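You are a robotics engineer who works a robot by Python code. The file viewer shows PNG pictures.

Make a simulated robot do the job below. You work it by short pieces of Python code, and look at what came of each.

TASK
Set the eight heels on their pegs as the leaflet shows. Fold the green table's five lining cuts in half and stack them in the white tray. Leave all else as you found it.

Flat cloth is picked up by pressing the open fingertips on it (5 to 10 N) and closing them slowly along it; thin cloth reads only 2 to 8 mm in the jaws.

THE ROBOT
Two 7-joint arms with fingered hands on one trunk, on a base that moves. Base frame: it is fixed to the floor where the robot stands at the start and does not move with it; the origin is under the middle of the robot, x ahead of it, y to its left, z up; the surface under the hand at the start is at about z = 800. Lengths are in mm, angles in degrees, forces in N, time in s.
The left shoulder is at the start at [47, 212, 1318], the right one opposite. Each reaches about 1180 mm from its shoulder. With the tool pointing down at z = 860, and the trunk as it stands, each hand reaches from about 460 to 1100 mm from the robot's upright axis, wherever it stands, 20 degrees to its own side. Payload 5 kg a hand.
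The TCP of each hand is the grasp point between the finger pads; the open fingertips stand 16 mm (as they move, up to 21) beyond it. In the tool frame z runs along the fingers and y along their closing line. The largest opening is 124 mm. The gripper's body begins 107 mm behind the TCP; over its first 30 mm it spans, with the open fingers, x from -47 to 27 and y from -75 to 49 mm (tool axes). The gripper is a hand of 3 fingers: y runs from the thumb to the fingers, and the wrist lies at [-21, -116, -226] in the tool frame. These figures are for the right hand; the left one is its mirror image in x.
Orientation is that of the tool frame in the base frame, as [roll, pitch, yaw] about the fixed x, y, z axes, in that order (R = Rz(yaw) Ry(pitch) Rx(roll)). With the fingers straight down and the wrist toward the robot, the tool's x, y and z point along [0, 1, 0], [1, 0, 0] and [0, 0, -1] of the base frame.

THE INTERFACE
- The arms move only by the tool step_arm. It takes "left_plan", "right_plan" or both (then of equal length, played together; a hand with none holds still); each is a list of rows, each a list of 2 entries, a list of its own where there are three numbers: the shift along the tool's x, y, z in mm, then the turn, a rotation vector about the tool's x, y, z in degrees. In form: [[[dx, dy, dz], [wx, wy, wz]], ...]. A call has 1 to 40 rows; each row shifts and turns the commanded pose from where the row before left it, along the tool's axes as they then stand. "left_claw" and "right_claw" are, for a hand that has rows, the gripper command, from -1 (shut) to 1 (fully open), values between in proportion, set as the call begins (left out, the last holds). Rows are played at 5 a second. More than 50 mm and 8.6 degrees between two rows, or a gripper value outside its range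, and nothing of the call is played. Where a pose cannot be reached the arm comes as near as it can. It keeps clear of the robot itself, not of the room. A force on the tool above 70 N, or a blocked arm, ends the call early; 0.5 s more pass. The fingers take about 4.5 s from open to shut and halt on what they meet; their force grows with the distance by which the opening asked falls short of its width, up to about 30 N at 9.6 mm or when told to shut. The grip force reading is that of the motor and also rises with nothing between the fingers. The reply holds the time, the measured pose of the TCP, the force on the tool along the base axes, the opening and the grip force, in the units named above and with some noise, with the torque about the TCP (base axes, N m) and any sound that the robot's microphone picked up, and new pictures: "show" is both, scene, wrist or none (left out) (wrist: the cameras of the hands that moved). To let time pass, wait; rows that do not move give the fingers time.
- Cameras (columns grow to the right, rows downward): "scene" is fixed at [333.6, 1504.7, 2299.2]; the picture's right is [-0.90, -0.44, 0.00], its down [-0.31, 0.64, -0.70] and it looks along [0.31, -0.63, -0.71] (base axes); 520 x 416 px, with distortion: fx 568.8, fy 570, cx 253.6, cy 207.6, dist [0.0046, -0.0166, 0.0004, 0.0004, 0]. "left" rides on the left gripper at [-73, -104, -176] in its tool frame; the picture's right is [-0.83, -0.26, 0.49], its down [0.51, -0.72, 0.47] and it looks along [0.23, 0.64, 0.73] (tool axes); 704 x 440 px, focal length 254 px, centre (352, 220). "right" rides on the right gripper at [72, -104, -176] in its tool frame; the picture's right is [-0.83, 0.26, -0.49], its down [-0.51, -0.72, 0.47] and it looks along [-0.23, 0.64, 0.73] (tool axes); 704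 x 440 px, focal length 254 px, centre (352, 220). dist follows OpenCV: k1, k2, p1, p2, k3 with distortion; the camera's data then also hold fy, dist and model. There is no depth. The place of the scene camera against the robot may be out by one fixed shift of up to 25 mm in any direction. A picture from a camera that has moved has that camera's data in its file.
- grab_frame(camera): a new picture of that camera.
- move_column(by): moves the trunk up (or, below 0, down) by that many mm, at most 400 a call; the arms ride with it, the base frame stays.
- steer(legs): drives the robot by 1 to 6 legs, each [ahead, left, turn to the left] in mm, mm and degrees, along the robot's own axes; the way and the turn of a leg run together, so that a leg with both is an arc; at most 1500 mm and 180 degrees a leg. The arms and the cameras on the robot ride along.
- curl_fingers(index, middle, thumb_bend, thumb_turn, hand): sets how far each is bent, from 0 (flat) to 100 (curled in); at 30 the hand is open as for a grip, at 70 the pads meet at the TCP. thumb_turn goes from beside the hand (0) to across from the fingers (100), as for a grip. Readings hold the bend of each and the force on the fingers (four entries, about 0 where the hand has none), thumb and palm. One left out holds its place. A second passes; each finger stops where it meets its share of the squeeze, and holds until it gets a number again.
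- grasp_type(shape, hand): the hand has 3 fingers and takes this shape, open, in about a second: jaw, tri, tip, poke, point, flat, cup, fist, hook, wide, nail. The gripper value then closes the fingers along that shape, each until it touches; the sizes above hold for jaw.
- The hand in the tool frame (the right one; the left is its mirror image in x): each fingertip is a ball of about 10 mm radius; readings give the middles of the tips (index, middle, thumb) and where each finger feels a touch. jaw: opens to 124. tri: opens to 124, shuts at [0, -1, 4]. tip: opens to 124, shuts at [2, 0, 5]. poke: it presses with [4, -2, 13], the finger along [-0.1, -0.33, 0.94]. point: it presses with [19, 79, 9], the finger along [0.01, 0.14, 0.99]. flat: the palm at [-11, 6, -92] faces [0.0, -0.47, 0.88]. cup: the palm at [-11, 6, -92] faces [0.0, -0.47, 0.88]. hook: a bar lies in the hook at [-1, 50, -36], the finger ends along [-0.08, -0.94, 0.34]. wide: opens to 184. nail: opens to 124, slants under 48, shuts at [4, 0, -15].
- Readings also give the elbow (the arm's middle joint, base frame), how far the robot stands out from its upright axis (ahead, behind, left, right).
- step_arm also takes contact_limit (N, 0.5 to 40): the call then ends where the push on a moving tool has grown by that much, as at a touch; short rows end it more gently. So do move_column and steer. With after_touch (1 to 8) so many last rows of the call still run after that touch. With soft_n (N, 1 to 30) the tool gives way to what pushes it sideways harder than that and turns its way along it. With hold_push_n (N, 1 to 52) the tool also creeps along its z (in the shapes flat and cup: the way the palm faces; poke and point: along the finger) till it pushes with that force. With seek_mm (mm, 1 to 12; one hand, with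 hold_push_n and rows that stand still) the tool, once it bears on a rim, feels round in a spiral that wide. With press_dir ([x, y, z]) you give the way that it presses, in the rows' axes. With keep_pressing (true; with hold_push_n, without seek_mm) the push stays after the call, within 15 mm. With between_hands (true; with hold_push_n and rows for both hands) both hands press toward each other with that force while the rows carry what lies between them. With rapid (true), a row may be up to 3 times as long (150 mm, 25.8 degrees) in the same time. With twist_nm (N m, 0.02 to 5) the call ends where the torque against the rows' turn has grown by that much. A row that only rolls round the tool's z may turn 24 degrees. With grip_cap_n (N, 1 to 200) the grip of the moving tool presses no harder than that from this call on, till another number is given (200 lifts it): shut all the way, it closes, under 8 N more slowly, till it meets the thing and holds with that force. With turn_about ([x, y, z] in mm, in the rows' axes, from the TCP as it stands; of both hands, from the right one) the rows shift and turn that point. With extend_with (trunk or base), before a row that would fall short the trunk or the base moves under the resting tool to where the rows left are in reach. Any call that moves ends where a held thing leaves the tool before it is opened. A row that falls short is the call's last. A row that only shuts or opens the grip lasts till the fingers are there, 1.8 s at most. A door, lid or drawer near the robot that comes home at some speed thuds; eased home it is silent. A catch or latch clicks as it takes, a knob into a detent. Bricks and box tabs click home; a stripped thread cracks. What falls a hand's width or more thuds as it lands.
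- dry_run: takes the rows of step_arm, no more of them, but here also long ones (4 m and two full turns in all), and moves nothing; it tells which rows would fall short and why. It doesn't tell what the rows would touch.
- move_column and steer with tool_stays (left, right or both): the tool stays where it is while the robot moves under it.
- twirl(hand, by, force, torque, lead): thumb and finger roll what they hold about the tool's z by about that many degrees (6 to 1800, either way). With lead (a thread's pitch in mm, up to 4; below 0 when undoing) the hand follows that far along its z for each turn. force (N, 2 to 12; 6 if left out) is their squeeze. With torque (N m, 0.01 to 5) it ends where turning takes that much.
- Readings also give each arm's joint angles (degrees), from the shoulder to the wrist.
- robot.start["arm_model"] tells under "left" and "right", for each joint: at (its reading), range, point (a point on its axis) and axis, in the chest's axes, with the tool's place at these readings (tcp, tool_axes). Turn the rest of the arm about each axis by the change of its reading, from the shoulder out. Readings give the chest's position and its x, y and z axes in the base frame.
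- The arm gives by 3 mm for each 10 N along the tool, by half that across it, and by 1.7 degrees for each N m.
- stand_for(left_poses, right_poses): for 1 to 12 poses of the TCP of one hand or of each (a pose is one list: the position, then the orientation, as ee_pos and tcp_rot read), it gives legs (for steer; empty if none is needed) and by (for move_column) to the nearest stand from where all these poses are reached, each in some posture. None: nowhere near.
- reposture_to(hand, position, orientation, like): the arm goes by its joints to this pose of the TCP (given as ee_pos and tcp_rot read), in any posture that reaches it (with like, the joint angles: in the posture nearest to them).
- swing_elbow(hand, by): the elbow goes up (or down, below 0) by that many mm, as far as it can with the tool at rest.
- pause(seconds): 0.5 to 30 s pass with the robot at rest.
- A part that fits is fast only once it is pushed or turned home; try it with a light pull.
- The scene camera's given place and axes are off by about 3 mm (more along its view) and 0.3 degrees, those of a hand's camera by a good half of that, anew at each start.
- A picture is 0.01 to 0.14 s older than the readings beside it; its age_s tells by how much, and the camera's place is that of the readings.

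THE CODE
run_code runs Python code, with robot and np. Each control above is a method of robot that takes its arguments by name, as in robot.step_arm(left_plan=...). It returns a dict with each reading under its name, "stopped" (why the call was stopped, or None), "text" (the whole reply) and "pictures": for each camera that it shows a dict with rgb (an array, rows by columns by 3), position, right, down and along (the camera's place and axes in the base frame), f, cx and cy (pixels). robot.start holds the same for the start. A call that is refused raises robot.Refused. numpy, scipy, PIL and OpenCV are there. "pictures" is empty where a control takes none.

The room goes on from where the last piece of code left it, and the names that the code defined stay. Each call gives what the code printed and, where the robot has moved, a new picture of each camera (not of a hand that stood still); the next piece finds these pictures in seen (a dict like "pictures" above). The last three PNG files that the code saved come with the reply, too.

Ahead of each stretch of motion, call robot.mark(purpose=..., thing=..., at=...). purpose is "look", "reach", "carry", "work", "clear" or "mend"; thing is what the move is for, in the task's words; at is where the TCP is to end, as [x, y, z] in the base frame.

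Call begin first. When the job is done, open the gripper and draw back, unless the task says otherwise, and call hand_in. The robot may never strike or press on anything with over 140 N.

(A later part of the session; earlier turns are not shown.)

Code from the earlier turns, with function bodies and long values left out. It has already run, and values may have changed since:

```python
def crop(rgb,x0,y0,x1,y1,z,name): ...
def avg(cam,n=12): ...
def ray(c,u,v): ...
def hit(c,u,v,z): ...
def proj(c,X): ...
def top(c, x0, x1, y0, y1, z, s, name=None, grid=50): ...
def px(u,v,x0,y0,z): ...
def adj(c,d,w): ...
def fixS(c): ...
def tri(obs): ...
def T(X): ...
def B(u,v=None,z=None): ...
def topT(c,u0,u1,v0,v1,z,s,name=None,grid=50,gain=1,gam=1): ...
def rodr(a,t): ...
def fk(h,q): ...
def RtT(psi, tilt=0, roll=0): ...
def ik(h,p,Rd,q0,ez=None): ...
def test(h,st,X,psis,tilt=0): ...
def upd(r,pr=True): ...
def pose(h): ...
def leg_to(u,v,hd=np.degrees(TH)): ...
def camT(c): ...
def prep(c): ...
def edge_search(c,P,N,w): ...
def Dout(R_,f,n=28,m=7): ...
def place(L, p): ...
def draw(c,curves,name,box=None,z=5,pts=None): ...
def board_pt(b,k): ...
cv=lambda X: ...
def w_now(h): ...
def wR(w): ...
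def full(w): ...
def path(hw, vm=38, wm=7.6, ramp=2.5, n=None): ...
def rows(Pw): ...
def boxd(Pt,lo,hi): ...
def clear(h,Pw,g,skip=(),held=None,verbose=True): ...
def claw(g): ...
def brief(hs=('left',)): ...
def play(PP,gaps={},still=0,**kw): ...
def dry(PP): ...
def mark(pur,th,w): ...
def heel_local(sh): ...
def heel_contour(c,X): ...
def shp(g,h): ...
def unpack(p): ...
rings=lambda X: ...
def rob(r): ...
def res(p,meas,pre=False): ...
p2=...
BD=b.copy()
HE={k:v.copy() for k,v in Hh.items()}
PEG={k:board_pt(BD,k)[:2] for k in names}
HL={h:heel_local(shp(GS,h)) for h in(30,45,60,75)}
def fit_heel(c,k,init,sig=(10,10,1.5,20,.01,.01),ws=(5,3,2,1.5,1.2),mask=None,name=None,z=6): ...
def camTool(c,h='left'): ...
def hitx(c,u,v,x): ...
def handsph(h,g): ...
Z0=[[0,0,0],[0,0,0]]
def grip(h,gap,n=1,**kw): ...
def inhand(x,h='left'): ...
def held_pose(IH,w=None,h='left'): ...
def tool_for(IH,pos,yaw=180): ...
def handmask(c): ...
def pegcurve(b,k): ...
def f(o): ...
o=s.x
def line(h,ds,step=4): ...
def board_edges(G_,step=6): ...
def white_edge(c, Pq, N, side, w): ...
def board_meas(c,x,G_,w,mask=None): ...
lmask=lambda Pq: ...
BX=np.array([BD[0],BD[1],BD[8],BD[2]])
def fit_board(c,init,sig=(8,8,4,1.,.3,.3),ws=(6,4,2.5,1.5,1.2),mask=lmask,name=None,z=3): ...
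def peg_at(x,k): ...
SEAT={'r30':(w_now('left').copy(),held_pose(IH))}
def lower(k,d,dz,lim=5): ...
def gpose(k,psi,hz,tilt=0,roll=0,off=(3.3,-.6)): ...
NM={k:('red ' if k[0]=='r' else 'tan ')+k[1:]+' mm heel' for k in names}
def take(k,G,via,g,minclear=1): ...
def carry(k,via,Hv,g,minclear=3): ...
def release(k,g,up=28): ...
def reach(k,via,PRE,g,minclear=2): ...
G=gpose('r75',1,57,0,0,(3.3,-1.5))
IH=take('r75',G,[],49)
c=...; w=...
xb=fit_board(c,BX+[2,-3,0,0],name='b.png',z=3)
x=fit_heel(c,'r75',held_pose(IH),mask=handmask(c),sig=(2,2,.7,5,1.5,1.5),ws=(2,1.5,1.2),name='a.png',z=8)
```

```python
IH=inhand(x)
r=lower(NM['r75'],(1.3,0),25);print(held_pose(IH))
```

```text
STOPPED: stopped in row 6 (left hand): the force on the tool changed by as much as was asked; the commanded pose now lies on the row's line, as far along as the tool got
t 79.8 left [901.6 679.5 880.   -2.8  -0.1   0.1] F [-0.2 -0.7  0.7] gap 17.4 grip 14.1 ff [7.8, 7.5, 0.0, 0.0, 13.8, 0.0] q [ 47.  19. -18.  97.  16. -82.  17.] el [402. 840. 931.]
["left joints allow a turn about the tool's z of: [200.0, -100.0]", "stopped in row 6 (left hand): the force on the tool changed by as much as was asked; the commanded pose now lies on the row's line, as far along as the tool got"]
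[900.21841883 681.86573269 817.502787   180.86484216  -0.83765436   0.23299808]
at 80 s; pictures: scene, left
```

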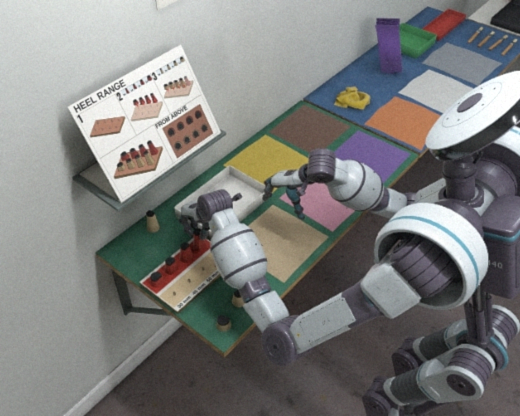

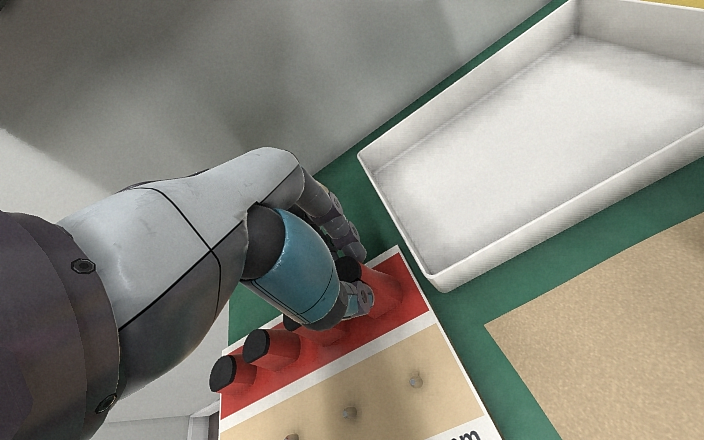

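```python
SEAT['r75']=(w_now('left').copy(),held_pose(IH))
release('r75',54)
G=gpose('t30',32,20.5,0,7);w=w_now('left')
c=reach('t30',[w+[0,0,30,0,0,0],(780,755,912,12,0,3),(665,840,890,28,0,6)],G+[0,0,42,0,0,0],58)
```

```text
t 81.7 left [901.9 679.7 879.8  -2.8  -0.    0.1] F [0.  0.  0.1] gap 50.8 grip 0.1 ff [0.0, 0.0, 0.0, 0.0, 0.0, 0.1] q [ 46.  19. -18.  97.  16. -82.  17.] el [402. 840. 931.]
[[-9.1, 37.9, 4.5], [15.6, 36.7, 4.4], [-0.1, -37.8, 3.9]] []
left 12 rows; ik err 0.0; q [  15.   27.   -2.  131.   -1. -100.   39.] hand-r75 4@3; hand-r60 24@4; hand-t30 28@12;
every row is in reach
left fingertips at the last pose, as now bent (base frame): [[866.0, 672.0, 863.0], [859.0, 696.0, 866.0], [792.0, 658.0, 865.0]]
t 84.5 left [636.2 853.9 868.5  31.9   0.2   7.3] F [ 0.5  0.8 -1. ] gap 56.0 grip 0.0 ff [0.0, 0.0, 0.0, 0.0, 0.0, 0.0] q [  15.   28.   -2.  130.   -2. -100.   40.] el [169. 918. 894.]
["left joints allow a turn about the tool's z of: [260.0, -100.0]"]
t30 [632.5 857.1 801.1 -67.7   0.   -0. ] n 55 / 69 med 0.10 inl 0.96
at 85 s; pictures: scene, left, a.png
```

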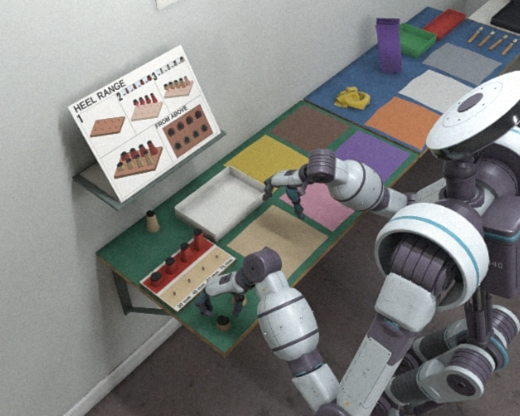

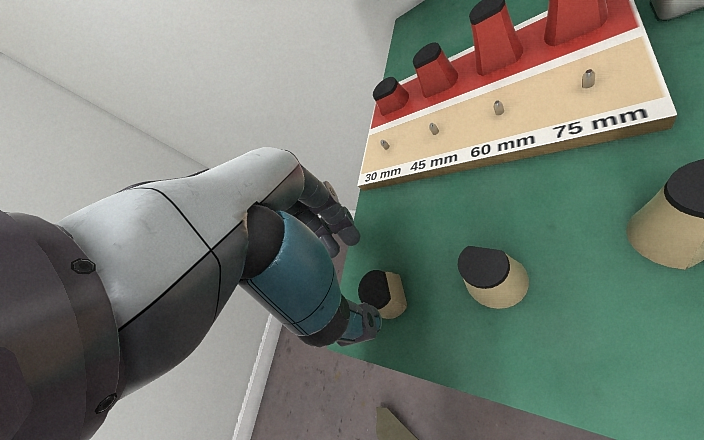

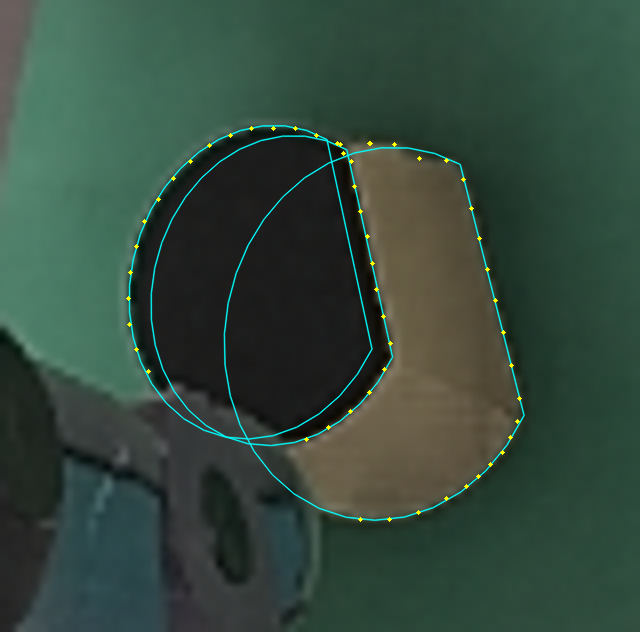

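```python
for k in('t45',): HE[k]=fit_heel(c,k,HE[k],mask=lmask,sig=(8,8,2,10,.01,.01),ws=(6,4,3,2,1.5,1.2))[:4]
G=gpose('t30',32,20.5,0,7)
IH=take('t30',G,[],56)
if IH is not None:
    Hv=tool_for(IH,[822.5,878.3,836]);print(Hv);w=w_now('left')
    c=carry('t30',[w+[6,1,24,-5,0,0],(730,868,866,-30,Hv[4],Hv[5]),Hv+[-18,-1,5,10,0,0]],Hv,38)
    if c is not None: crop(c['rgb'],280,100,600,440,4,'b.png')
```

```text
t45 [653.1 760.7 801.3 -10.5  -0.    0. ] n 108 / 108 med 0.14 inl 0.95
left 5 rows; ik err 0.0; q [ 12.  27.  -3. 127.  -3. -94.  41.] hand-t30 7@5; hand-table 9@5;
t 85.9 left [635.  853.8 826.6  31.9   0.1   6.9] F [ 0.5  0.8 -0.9] gap 56.0 grip 0.0 ff [0.0, 0.0, 0.0, 0.0, 0.0, 0.0] q [ 12.  27.  -3. 128.  -3. -94.  41.] el [147. 914. 891.]
["left joints allow a turn about the tool's z of: [260.0, -110.0]"]
t30 [632.6 857.2 800.5 -68.2  -0.   -0. ] n 45 / 77 med 0.16 inl 0.89
t 87.7 left [634.6 854.4 826.3  31.9   0.1   6.9] F [ 0.8 -0.1 -0.2] gap 29.6 grip 11.3 ff [7.5, 3.7, 0.0, 0.0, 11.0, 0.0] q [ 12.  27.  -3. 128.  -3. -94.  41.] el [146. 914. 891.]
[[-8.9, 22.9, 5.4], [15.7, 22.5, 5.2], [0.3, -27.6, 4.1]] ['left_touch: [[-5.3, 16.8, 6.1], [11.3, 16.2, 5.7], [0.7, -18.9, 4.8]]']
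t30 [632.5 858.1 800.5 -68.5   0.   -0.2] n 37 / 77 med 0.13 inl 0.92
[ 1.13300744  0.13763274 26.09484653]
[818.25534035 877.60763743 861.76329099 -79.65548665  -0.12414864   6.98941062]
left 18 rows; ik err 0.0; q [ 47.  43. -16.  84.  80. -84. -73.] hand-table 9@0; hand-board 32@18;
held heel clearance (heels, board, pegs) [36. 21.  6.] [18 18 18]
every row is in reach
left fingertips at the last pose, as now bent (base frame): [[1001.0, 624.0, 856.0], [1026.0, 623.0, 858.0], [1014.0, 675.0, 859.0]]
t 91.7 left [818.7 878.1 861.  -79.4   0.    6.8] F [-1.4 -0.8  1.5] gap 28.7 grip 15.1 ff [8.4, 5.2, 0.0, 0.1, 13.2, 0.0] q [ 47.  45. -19.  84.  82. -82. -72.] el [ 354. 1031. 1033.]
["left joints allow a turn about the tool's z of: [120.0, -260.0]"]
at 92 s; pictures: scene, left, a.png, b.png
```

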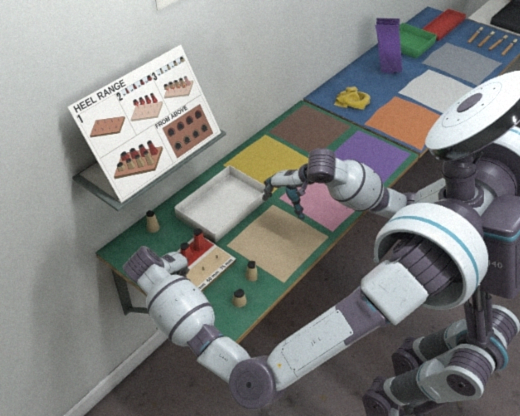

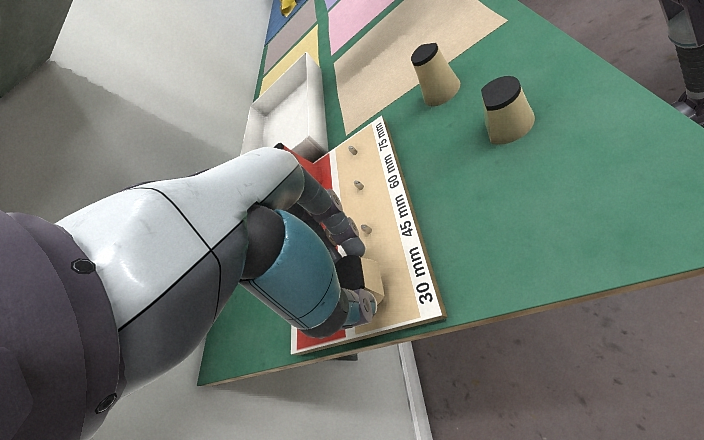

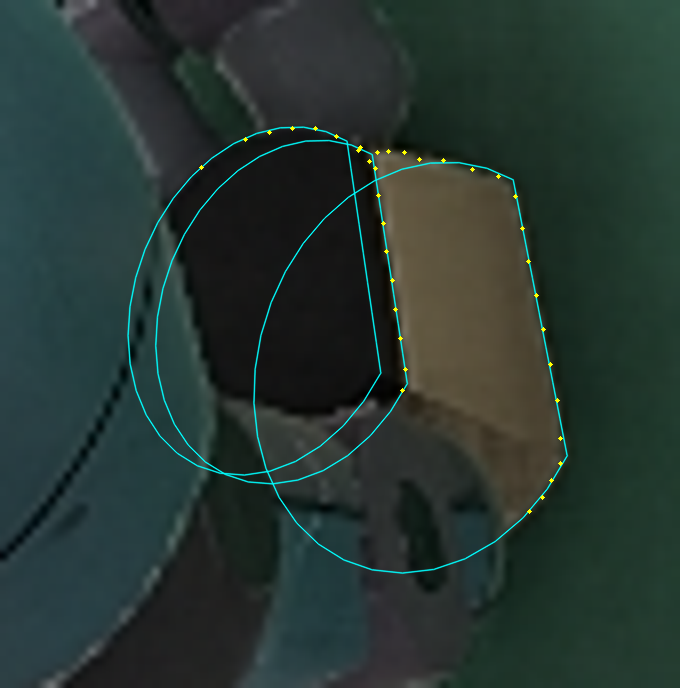

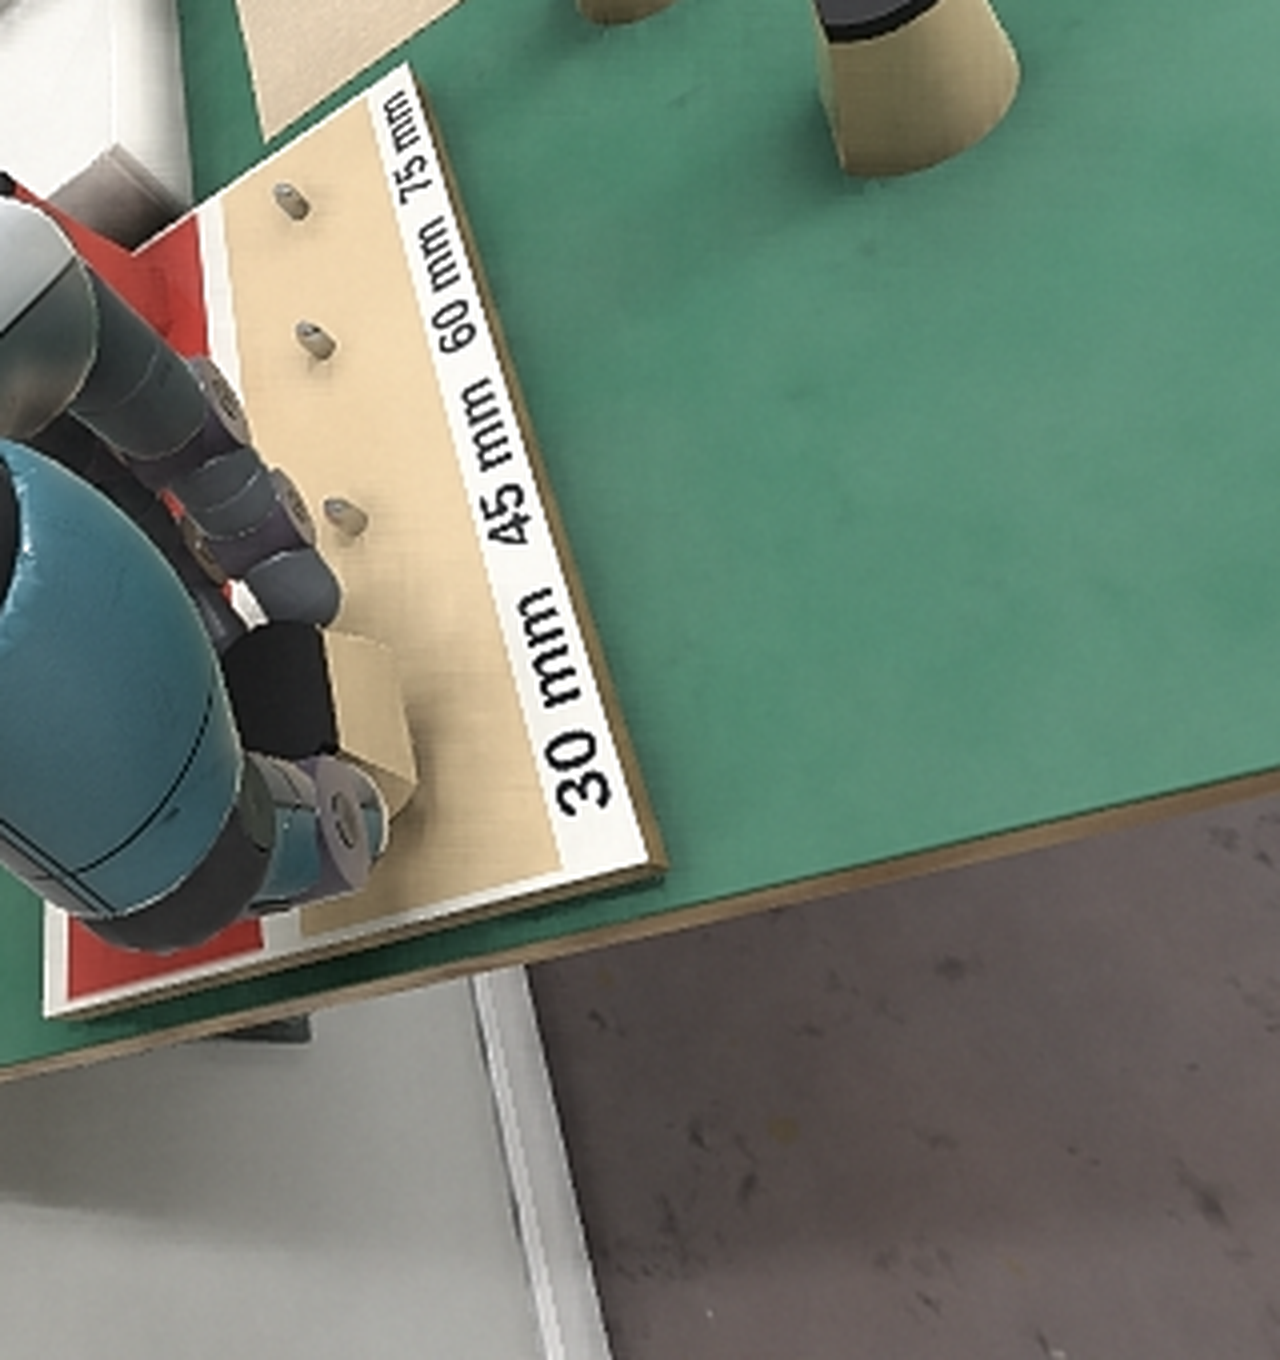

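```python
xb=fit_board(c,BX+[2,-4,0,0])
pk={}
for k,q in(('t75',(282,190)),('t60',(305,328)),('t45',(333,506))): pk[k]=hit(c,*px(*q,280,100,4),829.3);print(k,pk[k].round(1),peg_at(xb,k).round(1))
x=fit_heel(c,'t30',held_pose(IH),mask=handmask(c),sig=(2,2,.7,5,1.5,1.5),ws=(2,1.5,1.2))
t1=pk['t45'][:2]+[.5,65.3];t2=peg_at(xb,'t30')[:2]+[.7,-1.2];d=(t1+t2)/2-x[:2];print(t1,t2,d)
IH=inhand(x)
if np.linalg.norm(d)<3.5 and np.linalg.norm(t1-t2)<2.5:
    r=lower(NM['t30'],d,25);print(held_pose(IH))
```

```text
board [860.33 779.72 812.7   -0.53  -0.34   0.3 ] sd [0.15 0.19 0.4 ] n 101 med 0.13 inl 0.98
t75 [817.8 687.  829.3] [819.7 682.1 813.5]
t60 [818.  751.1 829.3] [820.3 747.4 813.1]
t45 [818.7 815.9 829.3] [820.9 812.7 812.7]
t30 [823.2 879.4 834.8 180.    0.   -0.5] n 32 / 76 med 0.12 inl 0.94
[819.24348055 881.20796289] [822.19699448 876.81329258] [-2.52221756 -0.4084203 ]
at 92 s; pictures: none, as the robot has not moved
```

```python
for k,q,qb in(('t75',(282,190),(297,208)),('t60',(305,328),(322,346)),('t45',(333,506),(353,521))):
    z=peg_at(xb,k)[2];print(k,(hit(c,*px(*q,280,100,4),z+12.5)-peg_at(xb,k)).round(1),(hit(c,*px(*qb,280,100,4),z)-peg_at(xb,k)).round(1))
r=lower(NM['t30'],(-1.3,-1.8),25);print(held_pose(IH))
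```

```text
t75 [-0.1  0.3 12.5] [ 2.  -3.3  0. ]
t60 [-0.3 -0.3 12.5] [ 1.6 -2.4  0. ]
t45 [ 0.1  0.1 12.5] [ 1.5 -1.3  0. ]
STOPPED: stopped in row 7 (left hand): the force on the tool changed by as much as was asked; the commanded pose now lies on the row's line, as far along as the tool got
t 93.8 left [817.  876.9 840.9 -79.3  -0.1   6.9] F [-0.2  1.1  1.3] gap 28.7 grip 15.2 ff [8.6, 5.1, 0.0, 0.1, 13.9, 0.0] q [ 46.  45. -20.  83.  82. -80. -74.] el [ 351. 1026. 1026.]
["left joints allow a turn about the tool's z of: [120.0, -270.0]", "stopped in row 7 (left hand): the force on the tool changed by as much as was asked; the commanded pose now lies on the row's line, as far along as the tool got"]
[821.61002216 878.33049457 814.75773049 180.08733077   0.11803464  -0.6175016 ]
at 94 s; pictures: scene, left
```

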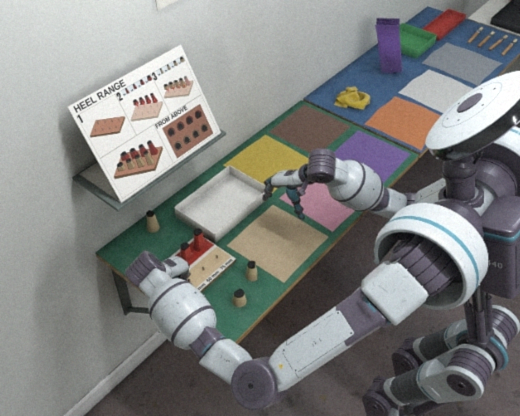

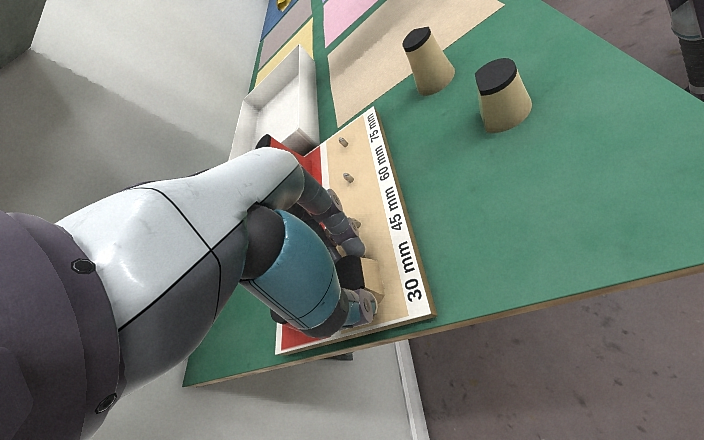

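```python
SEAT['t30']=(w_now('left').copy(),held_pose(IH))
release('t30',53)
G=gpose('t45',74,31,0,5);w=w_now('left')
c=reach('t45',[w+[-1,0,26,3,0,0],(750,830,886,-10,0,6)],G+[0,0,42,0,0,0],55)
```

```text
t 95.4 left [817.3 876.9 840.5 -79.3  -0.1   6.9] F [-0.1  0.3 -0.1] gap 52.8 grip 0.1 ff [0.0, 0.0, 0.0, 0.0, 0.1, 0.1] q [ 46.  45. -20.  83.  82. -80. -74.] el [ 351. 1026. 1026.]
[[-8.7, 36.6, 5.2], [16.5, 36.5, 4.5], [0.0, -38.8, 4.0]] []
left 23 rows; ik err 0.0; q [  26.   -8.   -1.  122.  -50. -113.   47.] hand-t30 7@0; hand-board 10@0; hand-t45 21@20; hand-table 23@0;
every row is in reach
left fingertips at the last pose, as now bent (base frame): [[851.0, 599.0, 874.0], [829.0, 612.0, 876.0], [806.0, 540.0, 876.0]]
t 100.7 left [657.  760.5 879.7  74.   -0.1   5.1] F [ 2.6  2.  -3.1] gap 54.2 grip 0.0 ff [0.1, 0.1, 0.0, 0.0, 0.0, 0.0] q [  26.   -6.   -3.  122.  -48. -115.   49.] el [261. 649. 853.]
["left joints allow a turn about the tool's z of: [310.0, -30.0]"]
t45 [654.8 760.  802.4 -11.3  -0.    0. ] n 61 / 77 med 0.14 inl 0.95
at 101 s; pictures: scene, left, a.png
```

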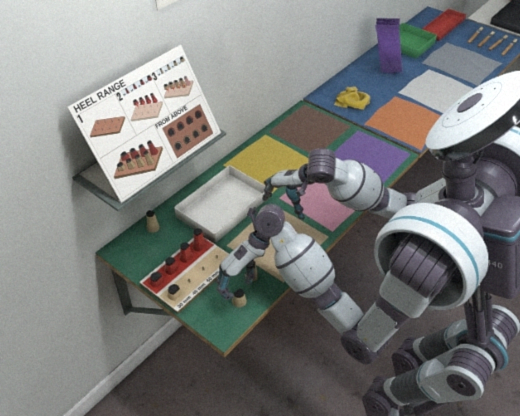

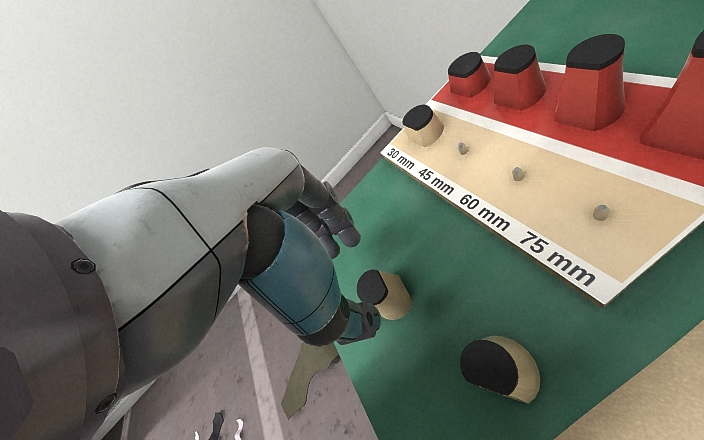

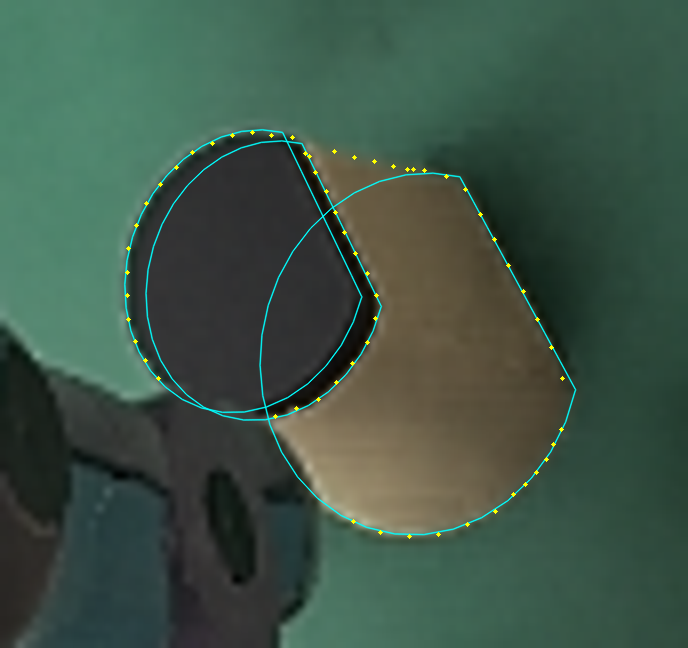

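```python
HE['t60']=fit_heel(c,'t60',HE['t60'],mask=lmask,sig=(8,8,2,10,.01,.01),ws=(6,4,3,2,1.5,1.2))[:4]
G=gpose('t45',74,31,0,5)
IH=take('t45',G,[],54)
if IH is not None:
    Hv=tool_for(IH,[821.0,813,834]);print(Hv);w=w_now('left')
    c=carry('t45',[w+[5,3,26,-8,0,0],(730,785,878,-15,Hv[4],Hv[5]),Hv+[-18,-5,6,18,0,0]],Hv,34)
    if c is not None: crop(c['rgb'],280,100,600,440,4,'b.png')
```

```text
t60 [ 687.9  656.8  802.6 -141.9   -0.     0. ] n 119 / 120 med 0.18 inl 0.96
left 5 rows; ik err 0.0; q [  24.   -9.   -1.  118.  -49. -108.   51.] hand-t45 8@5; hand-table 21@5;
t 102.1 left [657.8 759.  837.5  74.   -0.1   5.2] F [ 2.5  2.  -3.2] gap 54.2 grip 0.1 ff [0.0, 0.0, 0.1, 0.1, 0.0, 0.1] q [  24.   -1.   -6.  118.  -42. -114.   56.] el [241. 682. 847.]
["left joints allow a turn about the tool's z of: [310.0, -40.0]"]
t45 [655.2 759.5 802.6 -10.9   0.   -0. ] n 44 / 86 med 0.17 inl 0.98
t 104.2 left [657.6 758.9 837.9  74.   -0.1   5.2] F [ 2.5  1.7 -2.5] gap 26.4 grip 12.3 ff [7.4, 3.9, 0.1, 0.0, 9.9, 0.0] q [  24.   -1.   -6.  119.  -42. -114.   56.] el [241. 682. 847.]
[[-9.1, 21.7, 5.3], [15.3, 21.7, 4.9], [0.0, -25.9, 4.5]] ['left_touch: [[-4.4, 17.4, 6.8], [12.3, 16.4, 4.8], [0.8, -16.8, 4.9]]']
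t45 [655.  761.3 802.5 -11.5  -0.2  -0. ] n 44 / 85 med 0.16 inl 0.95
[-0.0141105   1.6477196  35.50113719]
[817.89432526 814.95159784 869.34956819 -94.43721823   0.09321192   5.27146618]
left 25 rows; ik err 0.0; q [  49.   32.  -11.   82.   73. -100.  -82.] hand-t30 16@25; hand-table 21@0;
held heel clearance (heels, board, pegs) [22. 19.  4.] [25 25 25]
every row is in reach
left fingertips at the last pose, as now bent (base frame): [[981.0, 568.0, 865.0], [1003.0, 560.0, 867.0], [1004.0, 609.0, 866.0]]
t 109.6 left [818.8 814.7 870.3 -94.6   0.3   5.6] F [ 0.   0.  -0.3] gap 27.0 grip 15.3 ff [8.8, 5.2, 0.1, 0.0, 13.2, 0.0] q [ 51.  37. -17.  82.  78. -95. -81.] el [ 396.  974. 1007.]
["left joints allow a turn about the tool's z of: [110.0, -250.0]"]
at 110 s; pictures: scene, left, a.png, b.png
```

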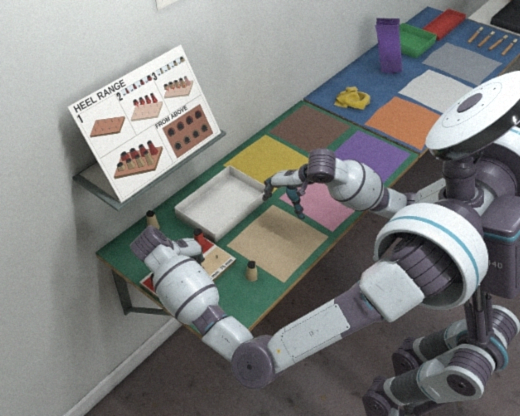

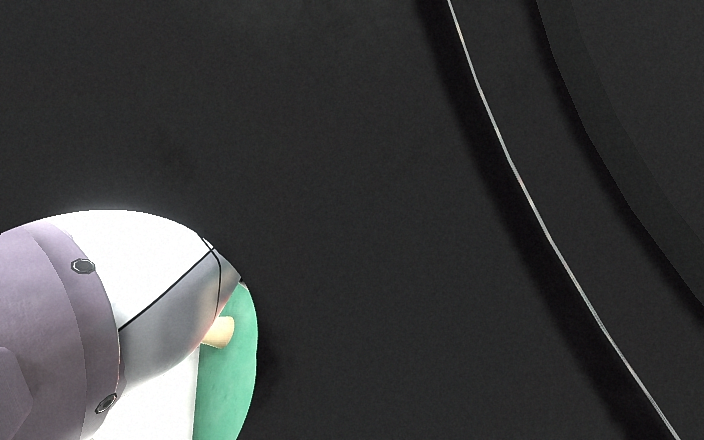

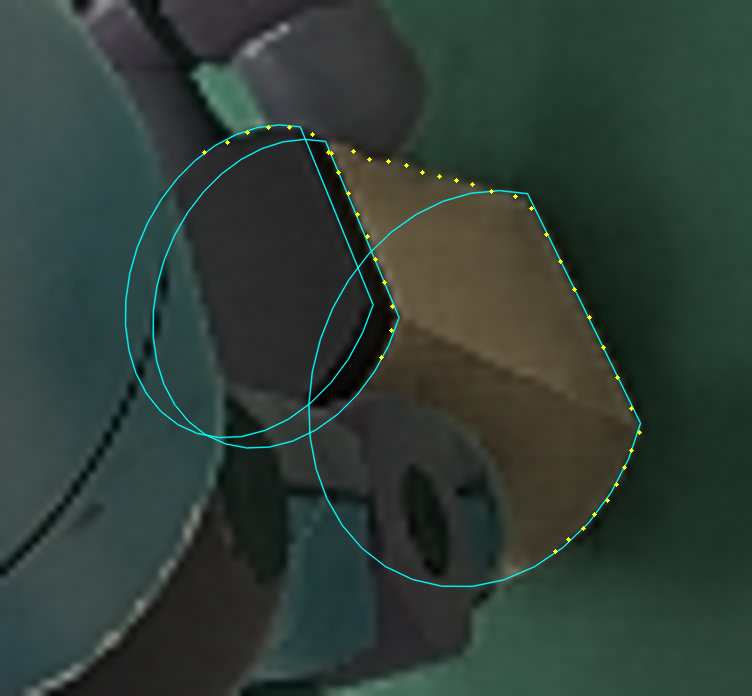

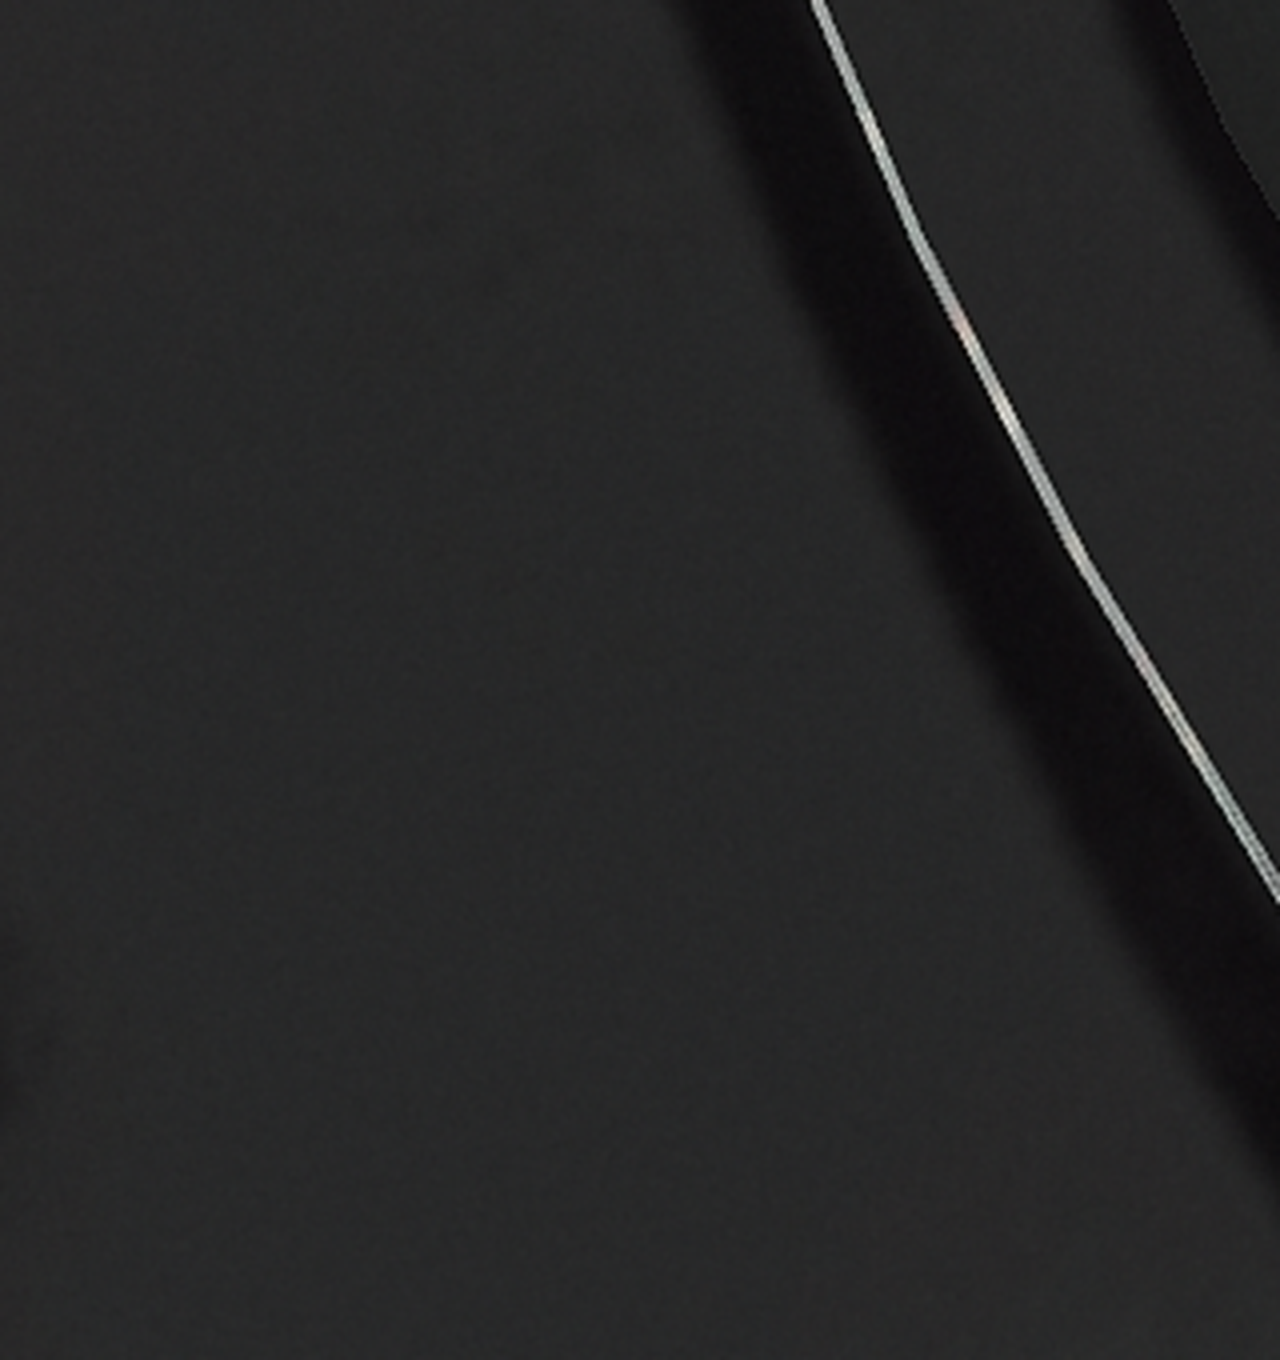

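```python
cr=adj(camT(avg('right',6)),p2[6:9],p2[9:12]);hp=held_pose(IH);print(hp,SEAT['t30'][1])
_=draw(cr,rings(place(HL[45],hp+np.r_[o,0,0,0]))+rings(place(HL[30],SEAT['t30'][1]+np.r_[o,0,0,0]))+sum([pegcurve(BD,k) for k in ('t45','t60','t75')],[]),'b.png',(0,0,200,170),6)
```

```text
[822.10153402 812.62165212 834.97598914 179.81762926  -0.23159655  -0.31092601] [821.61002216 878.33049457 814.75773049 180.08733077   0.11803464  -0.6175016 ]
at 110 s; pictures: b.png
```

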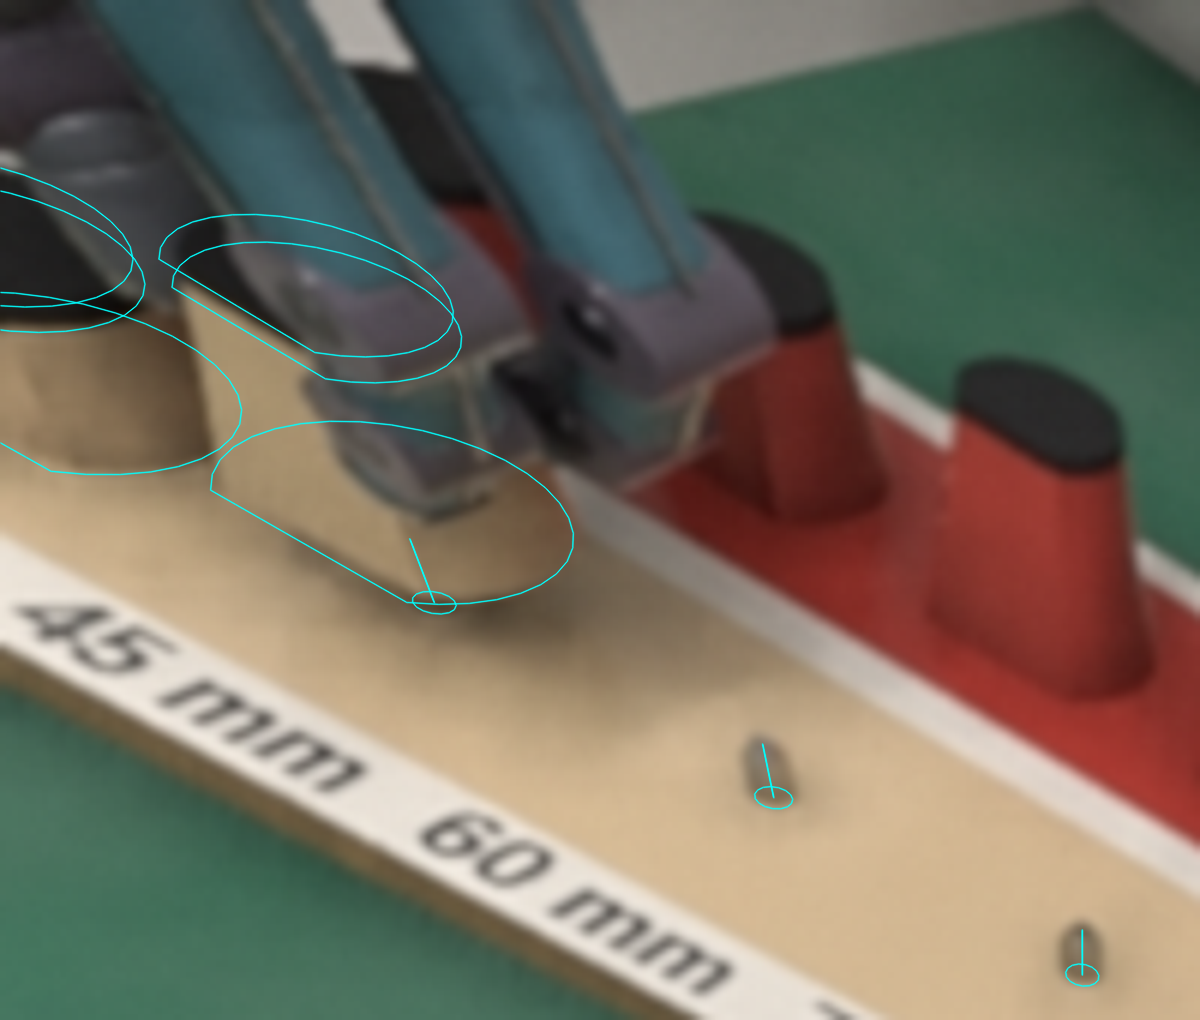

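```python
r=lower(NM['t45'],(-.5,.3),24);print(held_pose(IH))
```

```text
STOPPED: stopped in row 4 (left hand): the force on the tool changed by as much as was asked; the commanded pose now lies on the row's line, as far along as the tool got
t 110.9 left [818.5 815.7 864.8 -94.5   0.2   5.5] F [-0.2  0.3  0.7] gap 27.3 grip 15.0 ff [9.0, 5.1, 0.1, 0.0, 13.7, 0.0] q [ 51.  36. -17.  82.  78. -95. -81.] el [ 394.  974. 1005.]
["left joints allow a turn about the tool's z of: [110.0, -250.0]", "stopped in row 4 (left hand): the force on the tool changed by as much as was asked; the commanded pose now lies on the row's line, as far along as the tool got"]
[821.70334733 813.63768471 829.46689099 179.92719504  -0.12393873  -0.21947691]
at 111 s; pictures: scene, left
```

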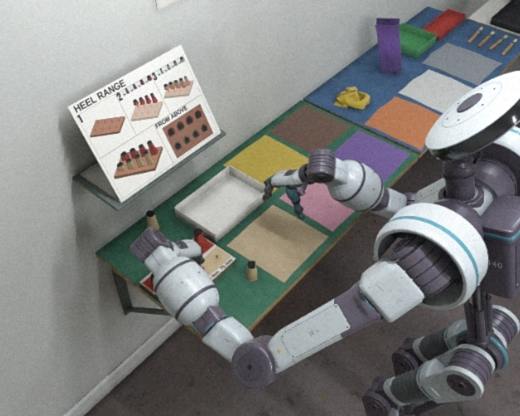

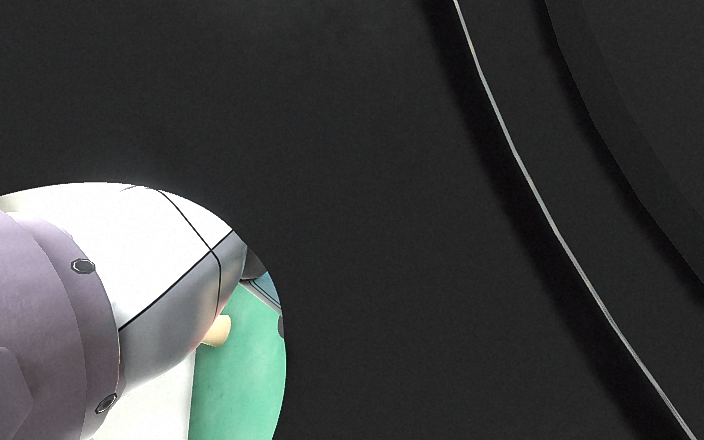

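```python
def seek(k,mm=4):
    pp,Rm=pose('left');mark('work',NM[k],pp-[0,0,14])
    r=upd(robot.step_arm(left_plan=[Z0]*3,hold_push_n=7,seek_mm=mm,press_dir=(Rm.T@[0,0,-1.]).round(4).tolist()));brief()
    print([l for l in r['text'].split('\n') if not l.startswith(('left_','right_','t:','trunk','robot x','stands','chest'))],held_pose(IH));return r
r=seek('t45')
cr=adj(camT(avg('right',6)),p2[6:9],p2[9:12]);hp=held_pose(IH)
_=draw(cr,rings(place(HL[45],np.r_[PEG['t45'],814.5,180])),'b.png',(0,0,200,170),6)
```

```text
t 129.2 left [817.6 816.  850.9 -94.4   0.5   5.6] F [-2.9 -2.8  6.1] gap 26.7 grip 14.8 ff [13.0, 6.3, 0.0, 0.1, 13.5, 0.1] q [ 50.  36. -18.  81.  78. -94. -82.] el [ 391.  973. 1002.]
["left joints allow a turn about the tool's z of: [110.0, -270.0]", 'the left tool went since the first touch: [0.3, 1.1, 0.2]'] [820.85395205 813.73874278 815.58257417 179.99868321  -0.42907019  -0.29635181]
at 129 s; pictures: scene, left, b.png
```

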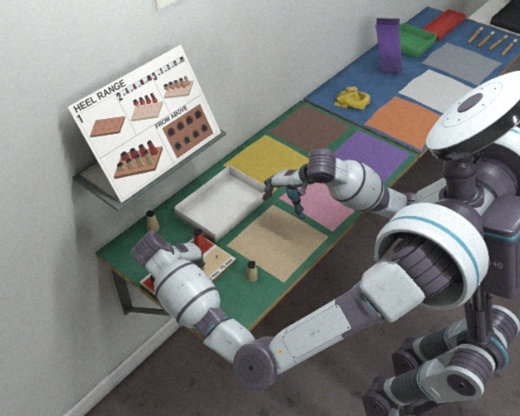

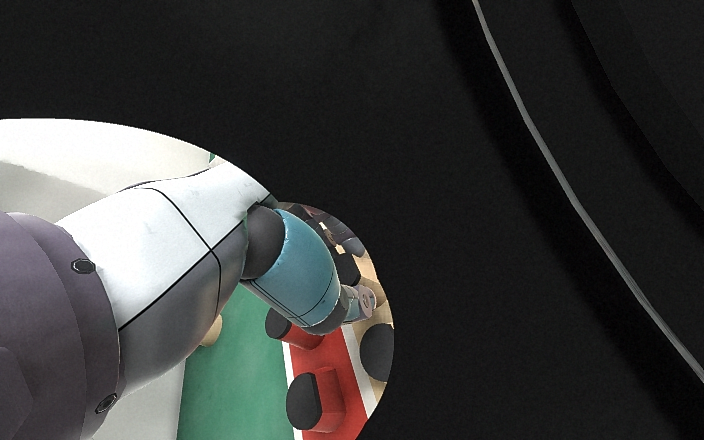

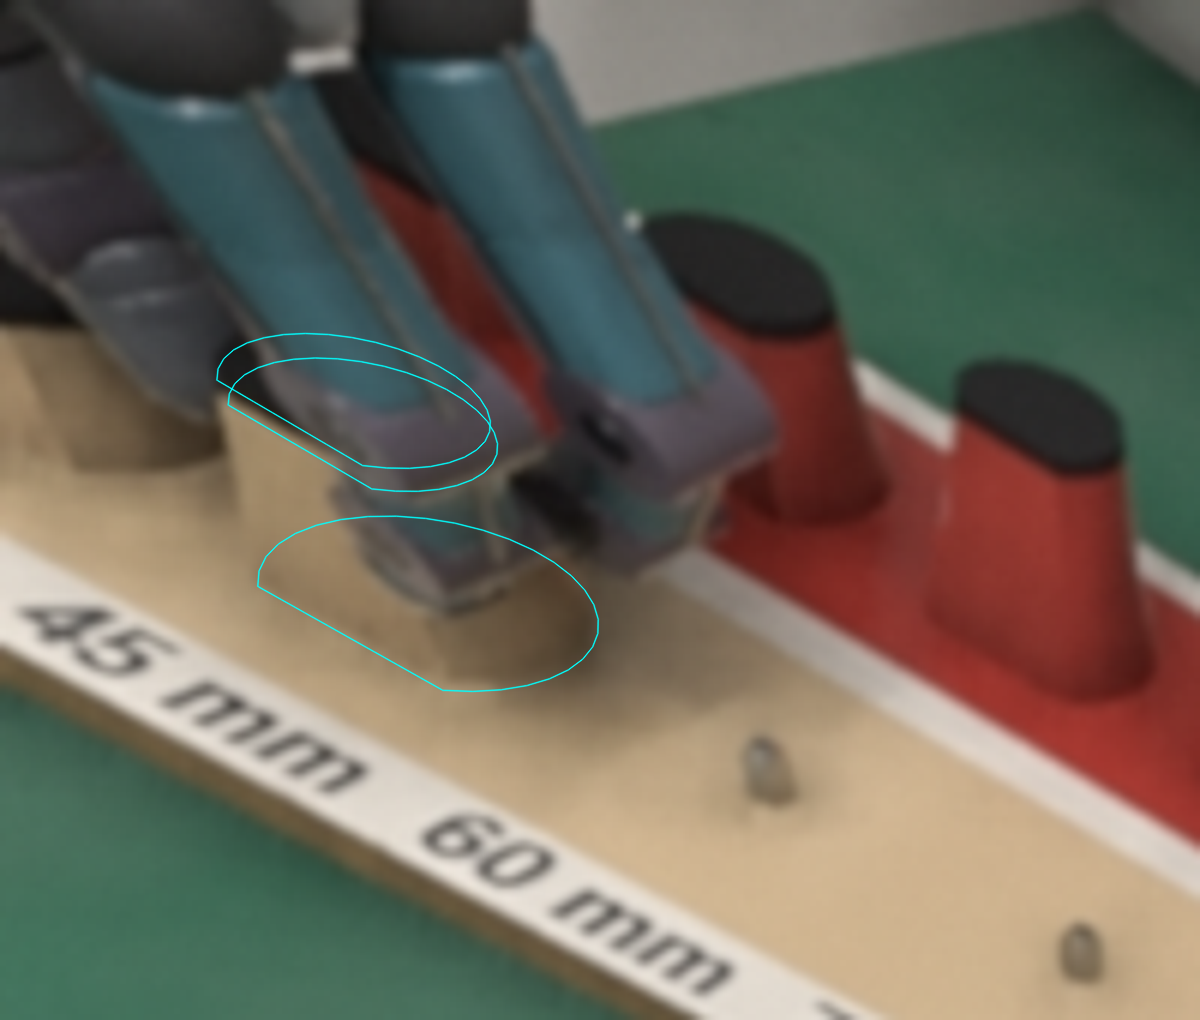

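```python
SEAT['t45']=(w_now('left').copy(),held_pose(IH));HE['t45']=held_pose(IH)[:4]
pp,Rm=pose('left');mark('clear',NM['t45'],pp+[0,0,28])
r=upd(robot.step_arm(left_plan=[[(Rm.T@[-1,-1,3.3]).round(2).tolist(),[0,0,0]],Z0],left_claw=claw(43)));brief()
G=gpose('t60',38,45,0,0,(3.3,-1));w=w_now('left')
c=reach('t60',[w+[-1,0,28,3,0,0],(760,745,895,-30,0,3)],G+[0,0,42,0,0,0],48)
```

```text
t 130.1 left [817.8 816.5 851.5 -94.5   0.3   5.5] F [-0.5 -0.2 -0.1] gap 31.3 grip 0.1 ff [0.2, 0.1, 0.0, 0.0, 0.0, 0.0] q [ 50.  36. -18.  81.  78. -94. -82.] el [ 391.  973. 1002.]
left 21 rows; ik err 0.0; q [  27.    7.  -18.  126.  -23. -109.   45.] hand-t30 -1@0; hand-t45 5@0; hand-t60 18@18; hand-board 22@0; hand-table 35@0;
every row is in reach
left fingertips at the last pose, as now bent (base frame): [[864.0, 467.0, 889.0], [853.0, 490.0, 889.0], [802.0, 449.0, 890.0]]
not played
at 130 s; pictures: scene, left
```

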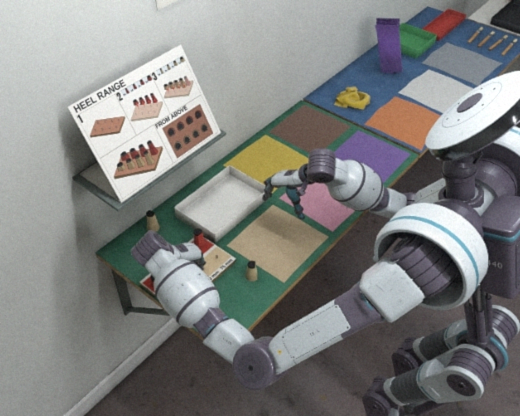

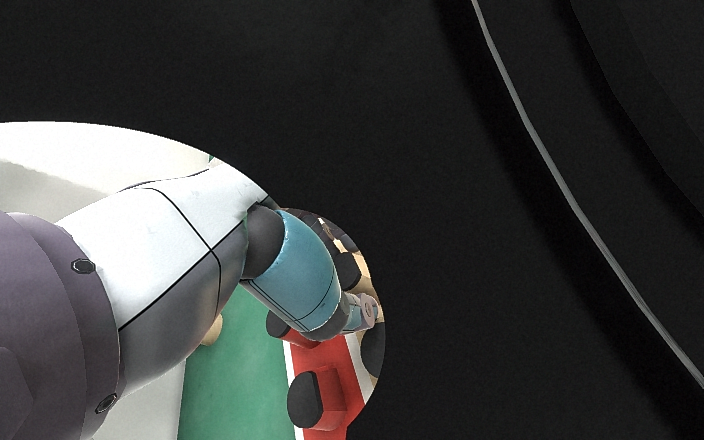

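```python
w=w_now('left');wr=w_now('right')
PRE=G+[0,0,42,0,0,0]
RW=np.array([714,381,950,0,0,0.])
PP=path({'left':[w+[-1,-2,28,3,0,0],(760,745,895,-30,0,3),PRE],'right':[wr*.9+RW*.1,wr*.25+RW*.75,RW]})
_=clear('left',PP['left'],43);_=dry(PP)
mark('reach',NM['t60'],PRE)
r=play(PP,{'left':43,'right':44})
c=camT(avg('left',5));k='t60';HE[k]=fit_heel(c,k,HE[k],mask=handmask(c),sig=(8,8,1.5,10,.01,.01),ws=(6,4,3,2,1.5,1.2),name='a.png',z=8)[:4]
for k in('t30','t45','r30','r45'): fit_heel(c,k,HE[k],mask=lmask,sig=(5,5,2,20,.01,.01),ws=(4,3,2,1.5,1.2))
```

```text
left 21 rows; ik err 0.0; q [  27.    7.  -18.  126.  -23. -109.   45.] hand-t30 2@0; hand-t45 2@0; hand-t60 18@18; hand-board 22@0; hand-table 35@0;
every row is in reach
left fingertips at the last pose, as now bent (base frame): [[864.0, 467.0, 889.0], [853.0, 489.0, 889.0], [802.0, 449.0, 890.0]]
right fingertips at the last pose, as now bent (base frame): [[857.0, 183.0, 946.0], [852.0, 158.0, 945.0], [717.0, 210.0, 948.0]]
t 134.9 left [690.3 655.1 893.9  38.1   0.3   0.1] F [ 2.   1.5 -3. ] gap 42.3 grip 0.0 ff [0.0, 0.0, 0.0, 0.0, 0.0, 0.0] q [  28.    9.  -20.  126.  -21. -110.   47.] el [268. 759. 855.]
t 134.9 right [713.7 381.3 950.5  -0.2   0.1   0. ] F [ 0.1 -0.1 -0.3] gap 44.1 grip 0.2 ff [0.0, 0.0, 0.0, 0.0, 0.0, 0.0] q [  40.   23.  -28.  128.   11. -103.   37.] el [350. 105. 911.]
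["left joints allow a turn about the tool's z of: [280.0, -50.0]", "right joints allow a turn about the tool's z of: [70.0, -250.0]"]
t60 [ 687.9  655.2  802.7 -141.7   -0.    -0. ] n 56 / 81 med 0.10 inl 0.96
numpy/_core/fromnumeric.py:3860: RuntimeWarning: Mean of empty slice.
  return _methods._mean(a, axis=axis, dtype=dtype,
numpy/_core/_methods.py:144: RuntimeWarning: invalid value encountered in scalar divide
  ret = ret.dtype.type(ret / rcount)
t30 [821.6 878.3 814.8 180.1   0.    0. ] n 0 / 59 med nan inl nan
t45 [820.9 813.7 815.6 180.    0.    0. ] n 0 / 68 med nan inl nan
r30 [901.3 879.8 813.7 184.1   0.    0. ] n 34 / 57 med 0.15 inl 0.94
r45 [900.2 813.4 814.8 179.8   0.    0. ] n 64 / 67 med 0.17 inl 0.94
at 135 s; pictures: scene, right, left, a.png
```

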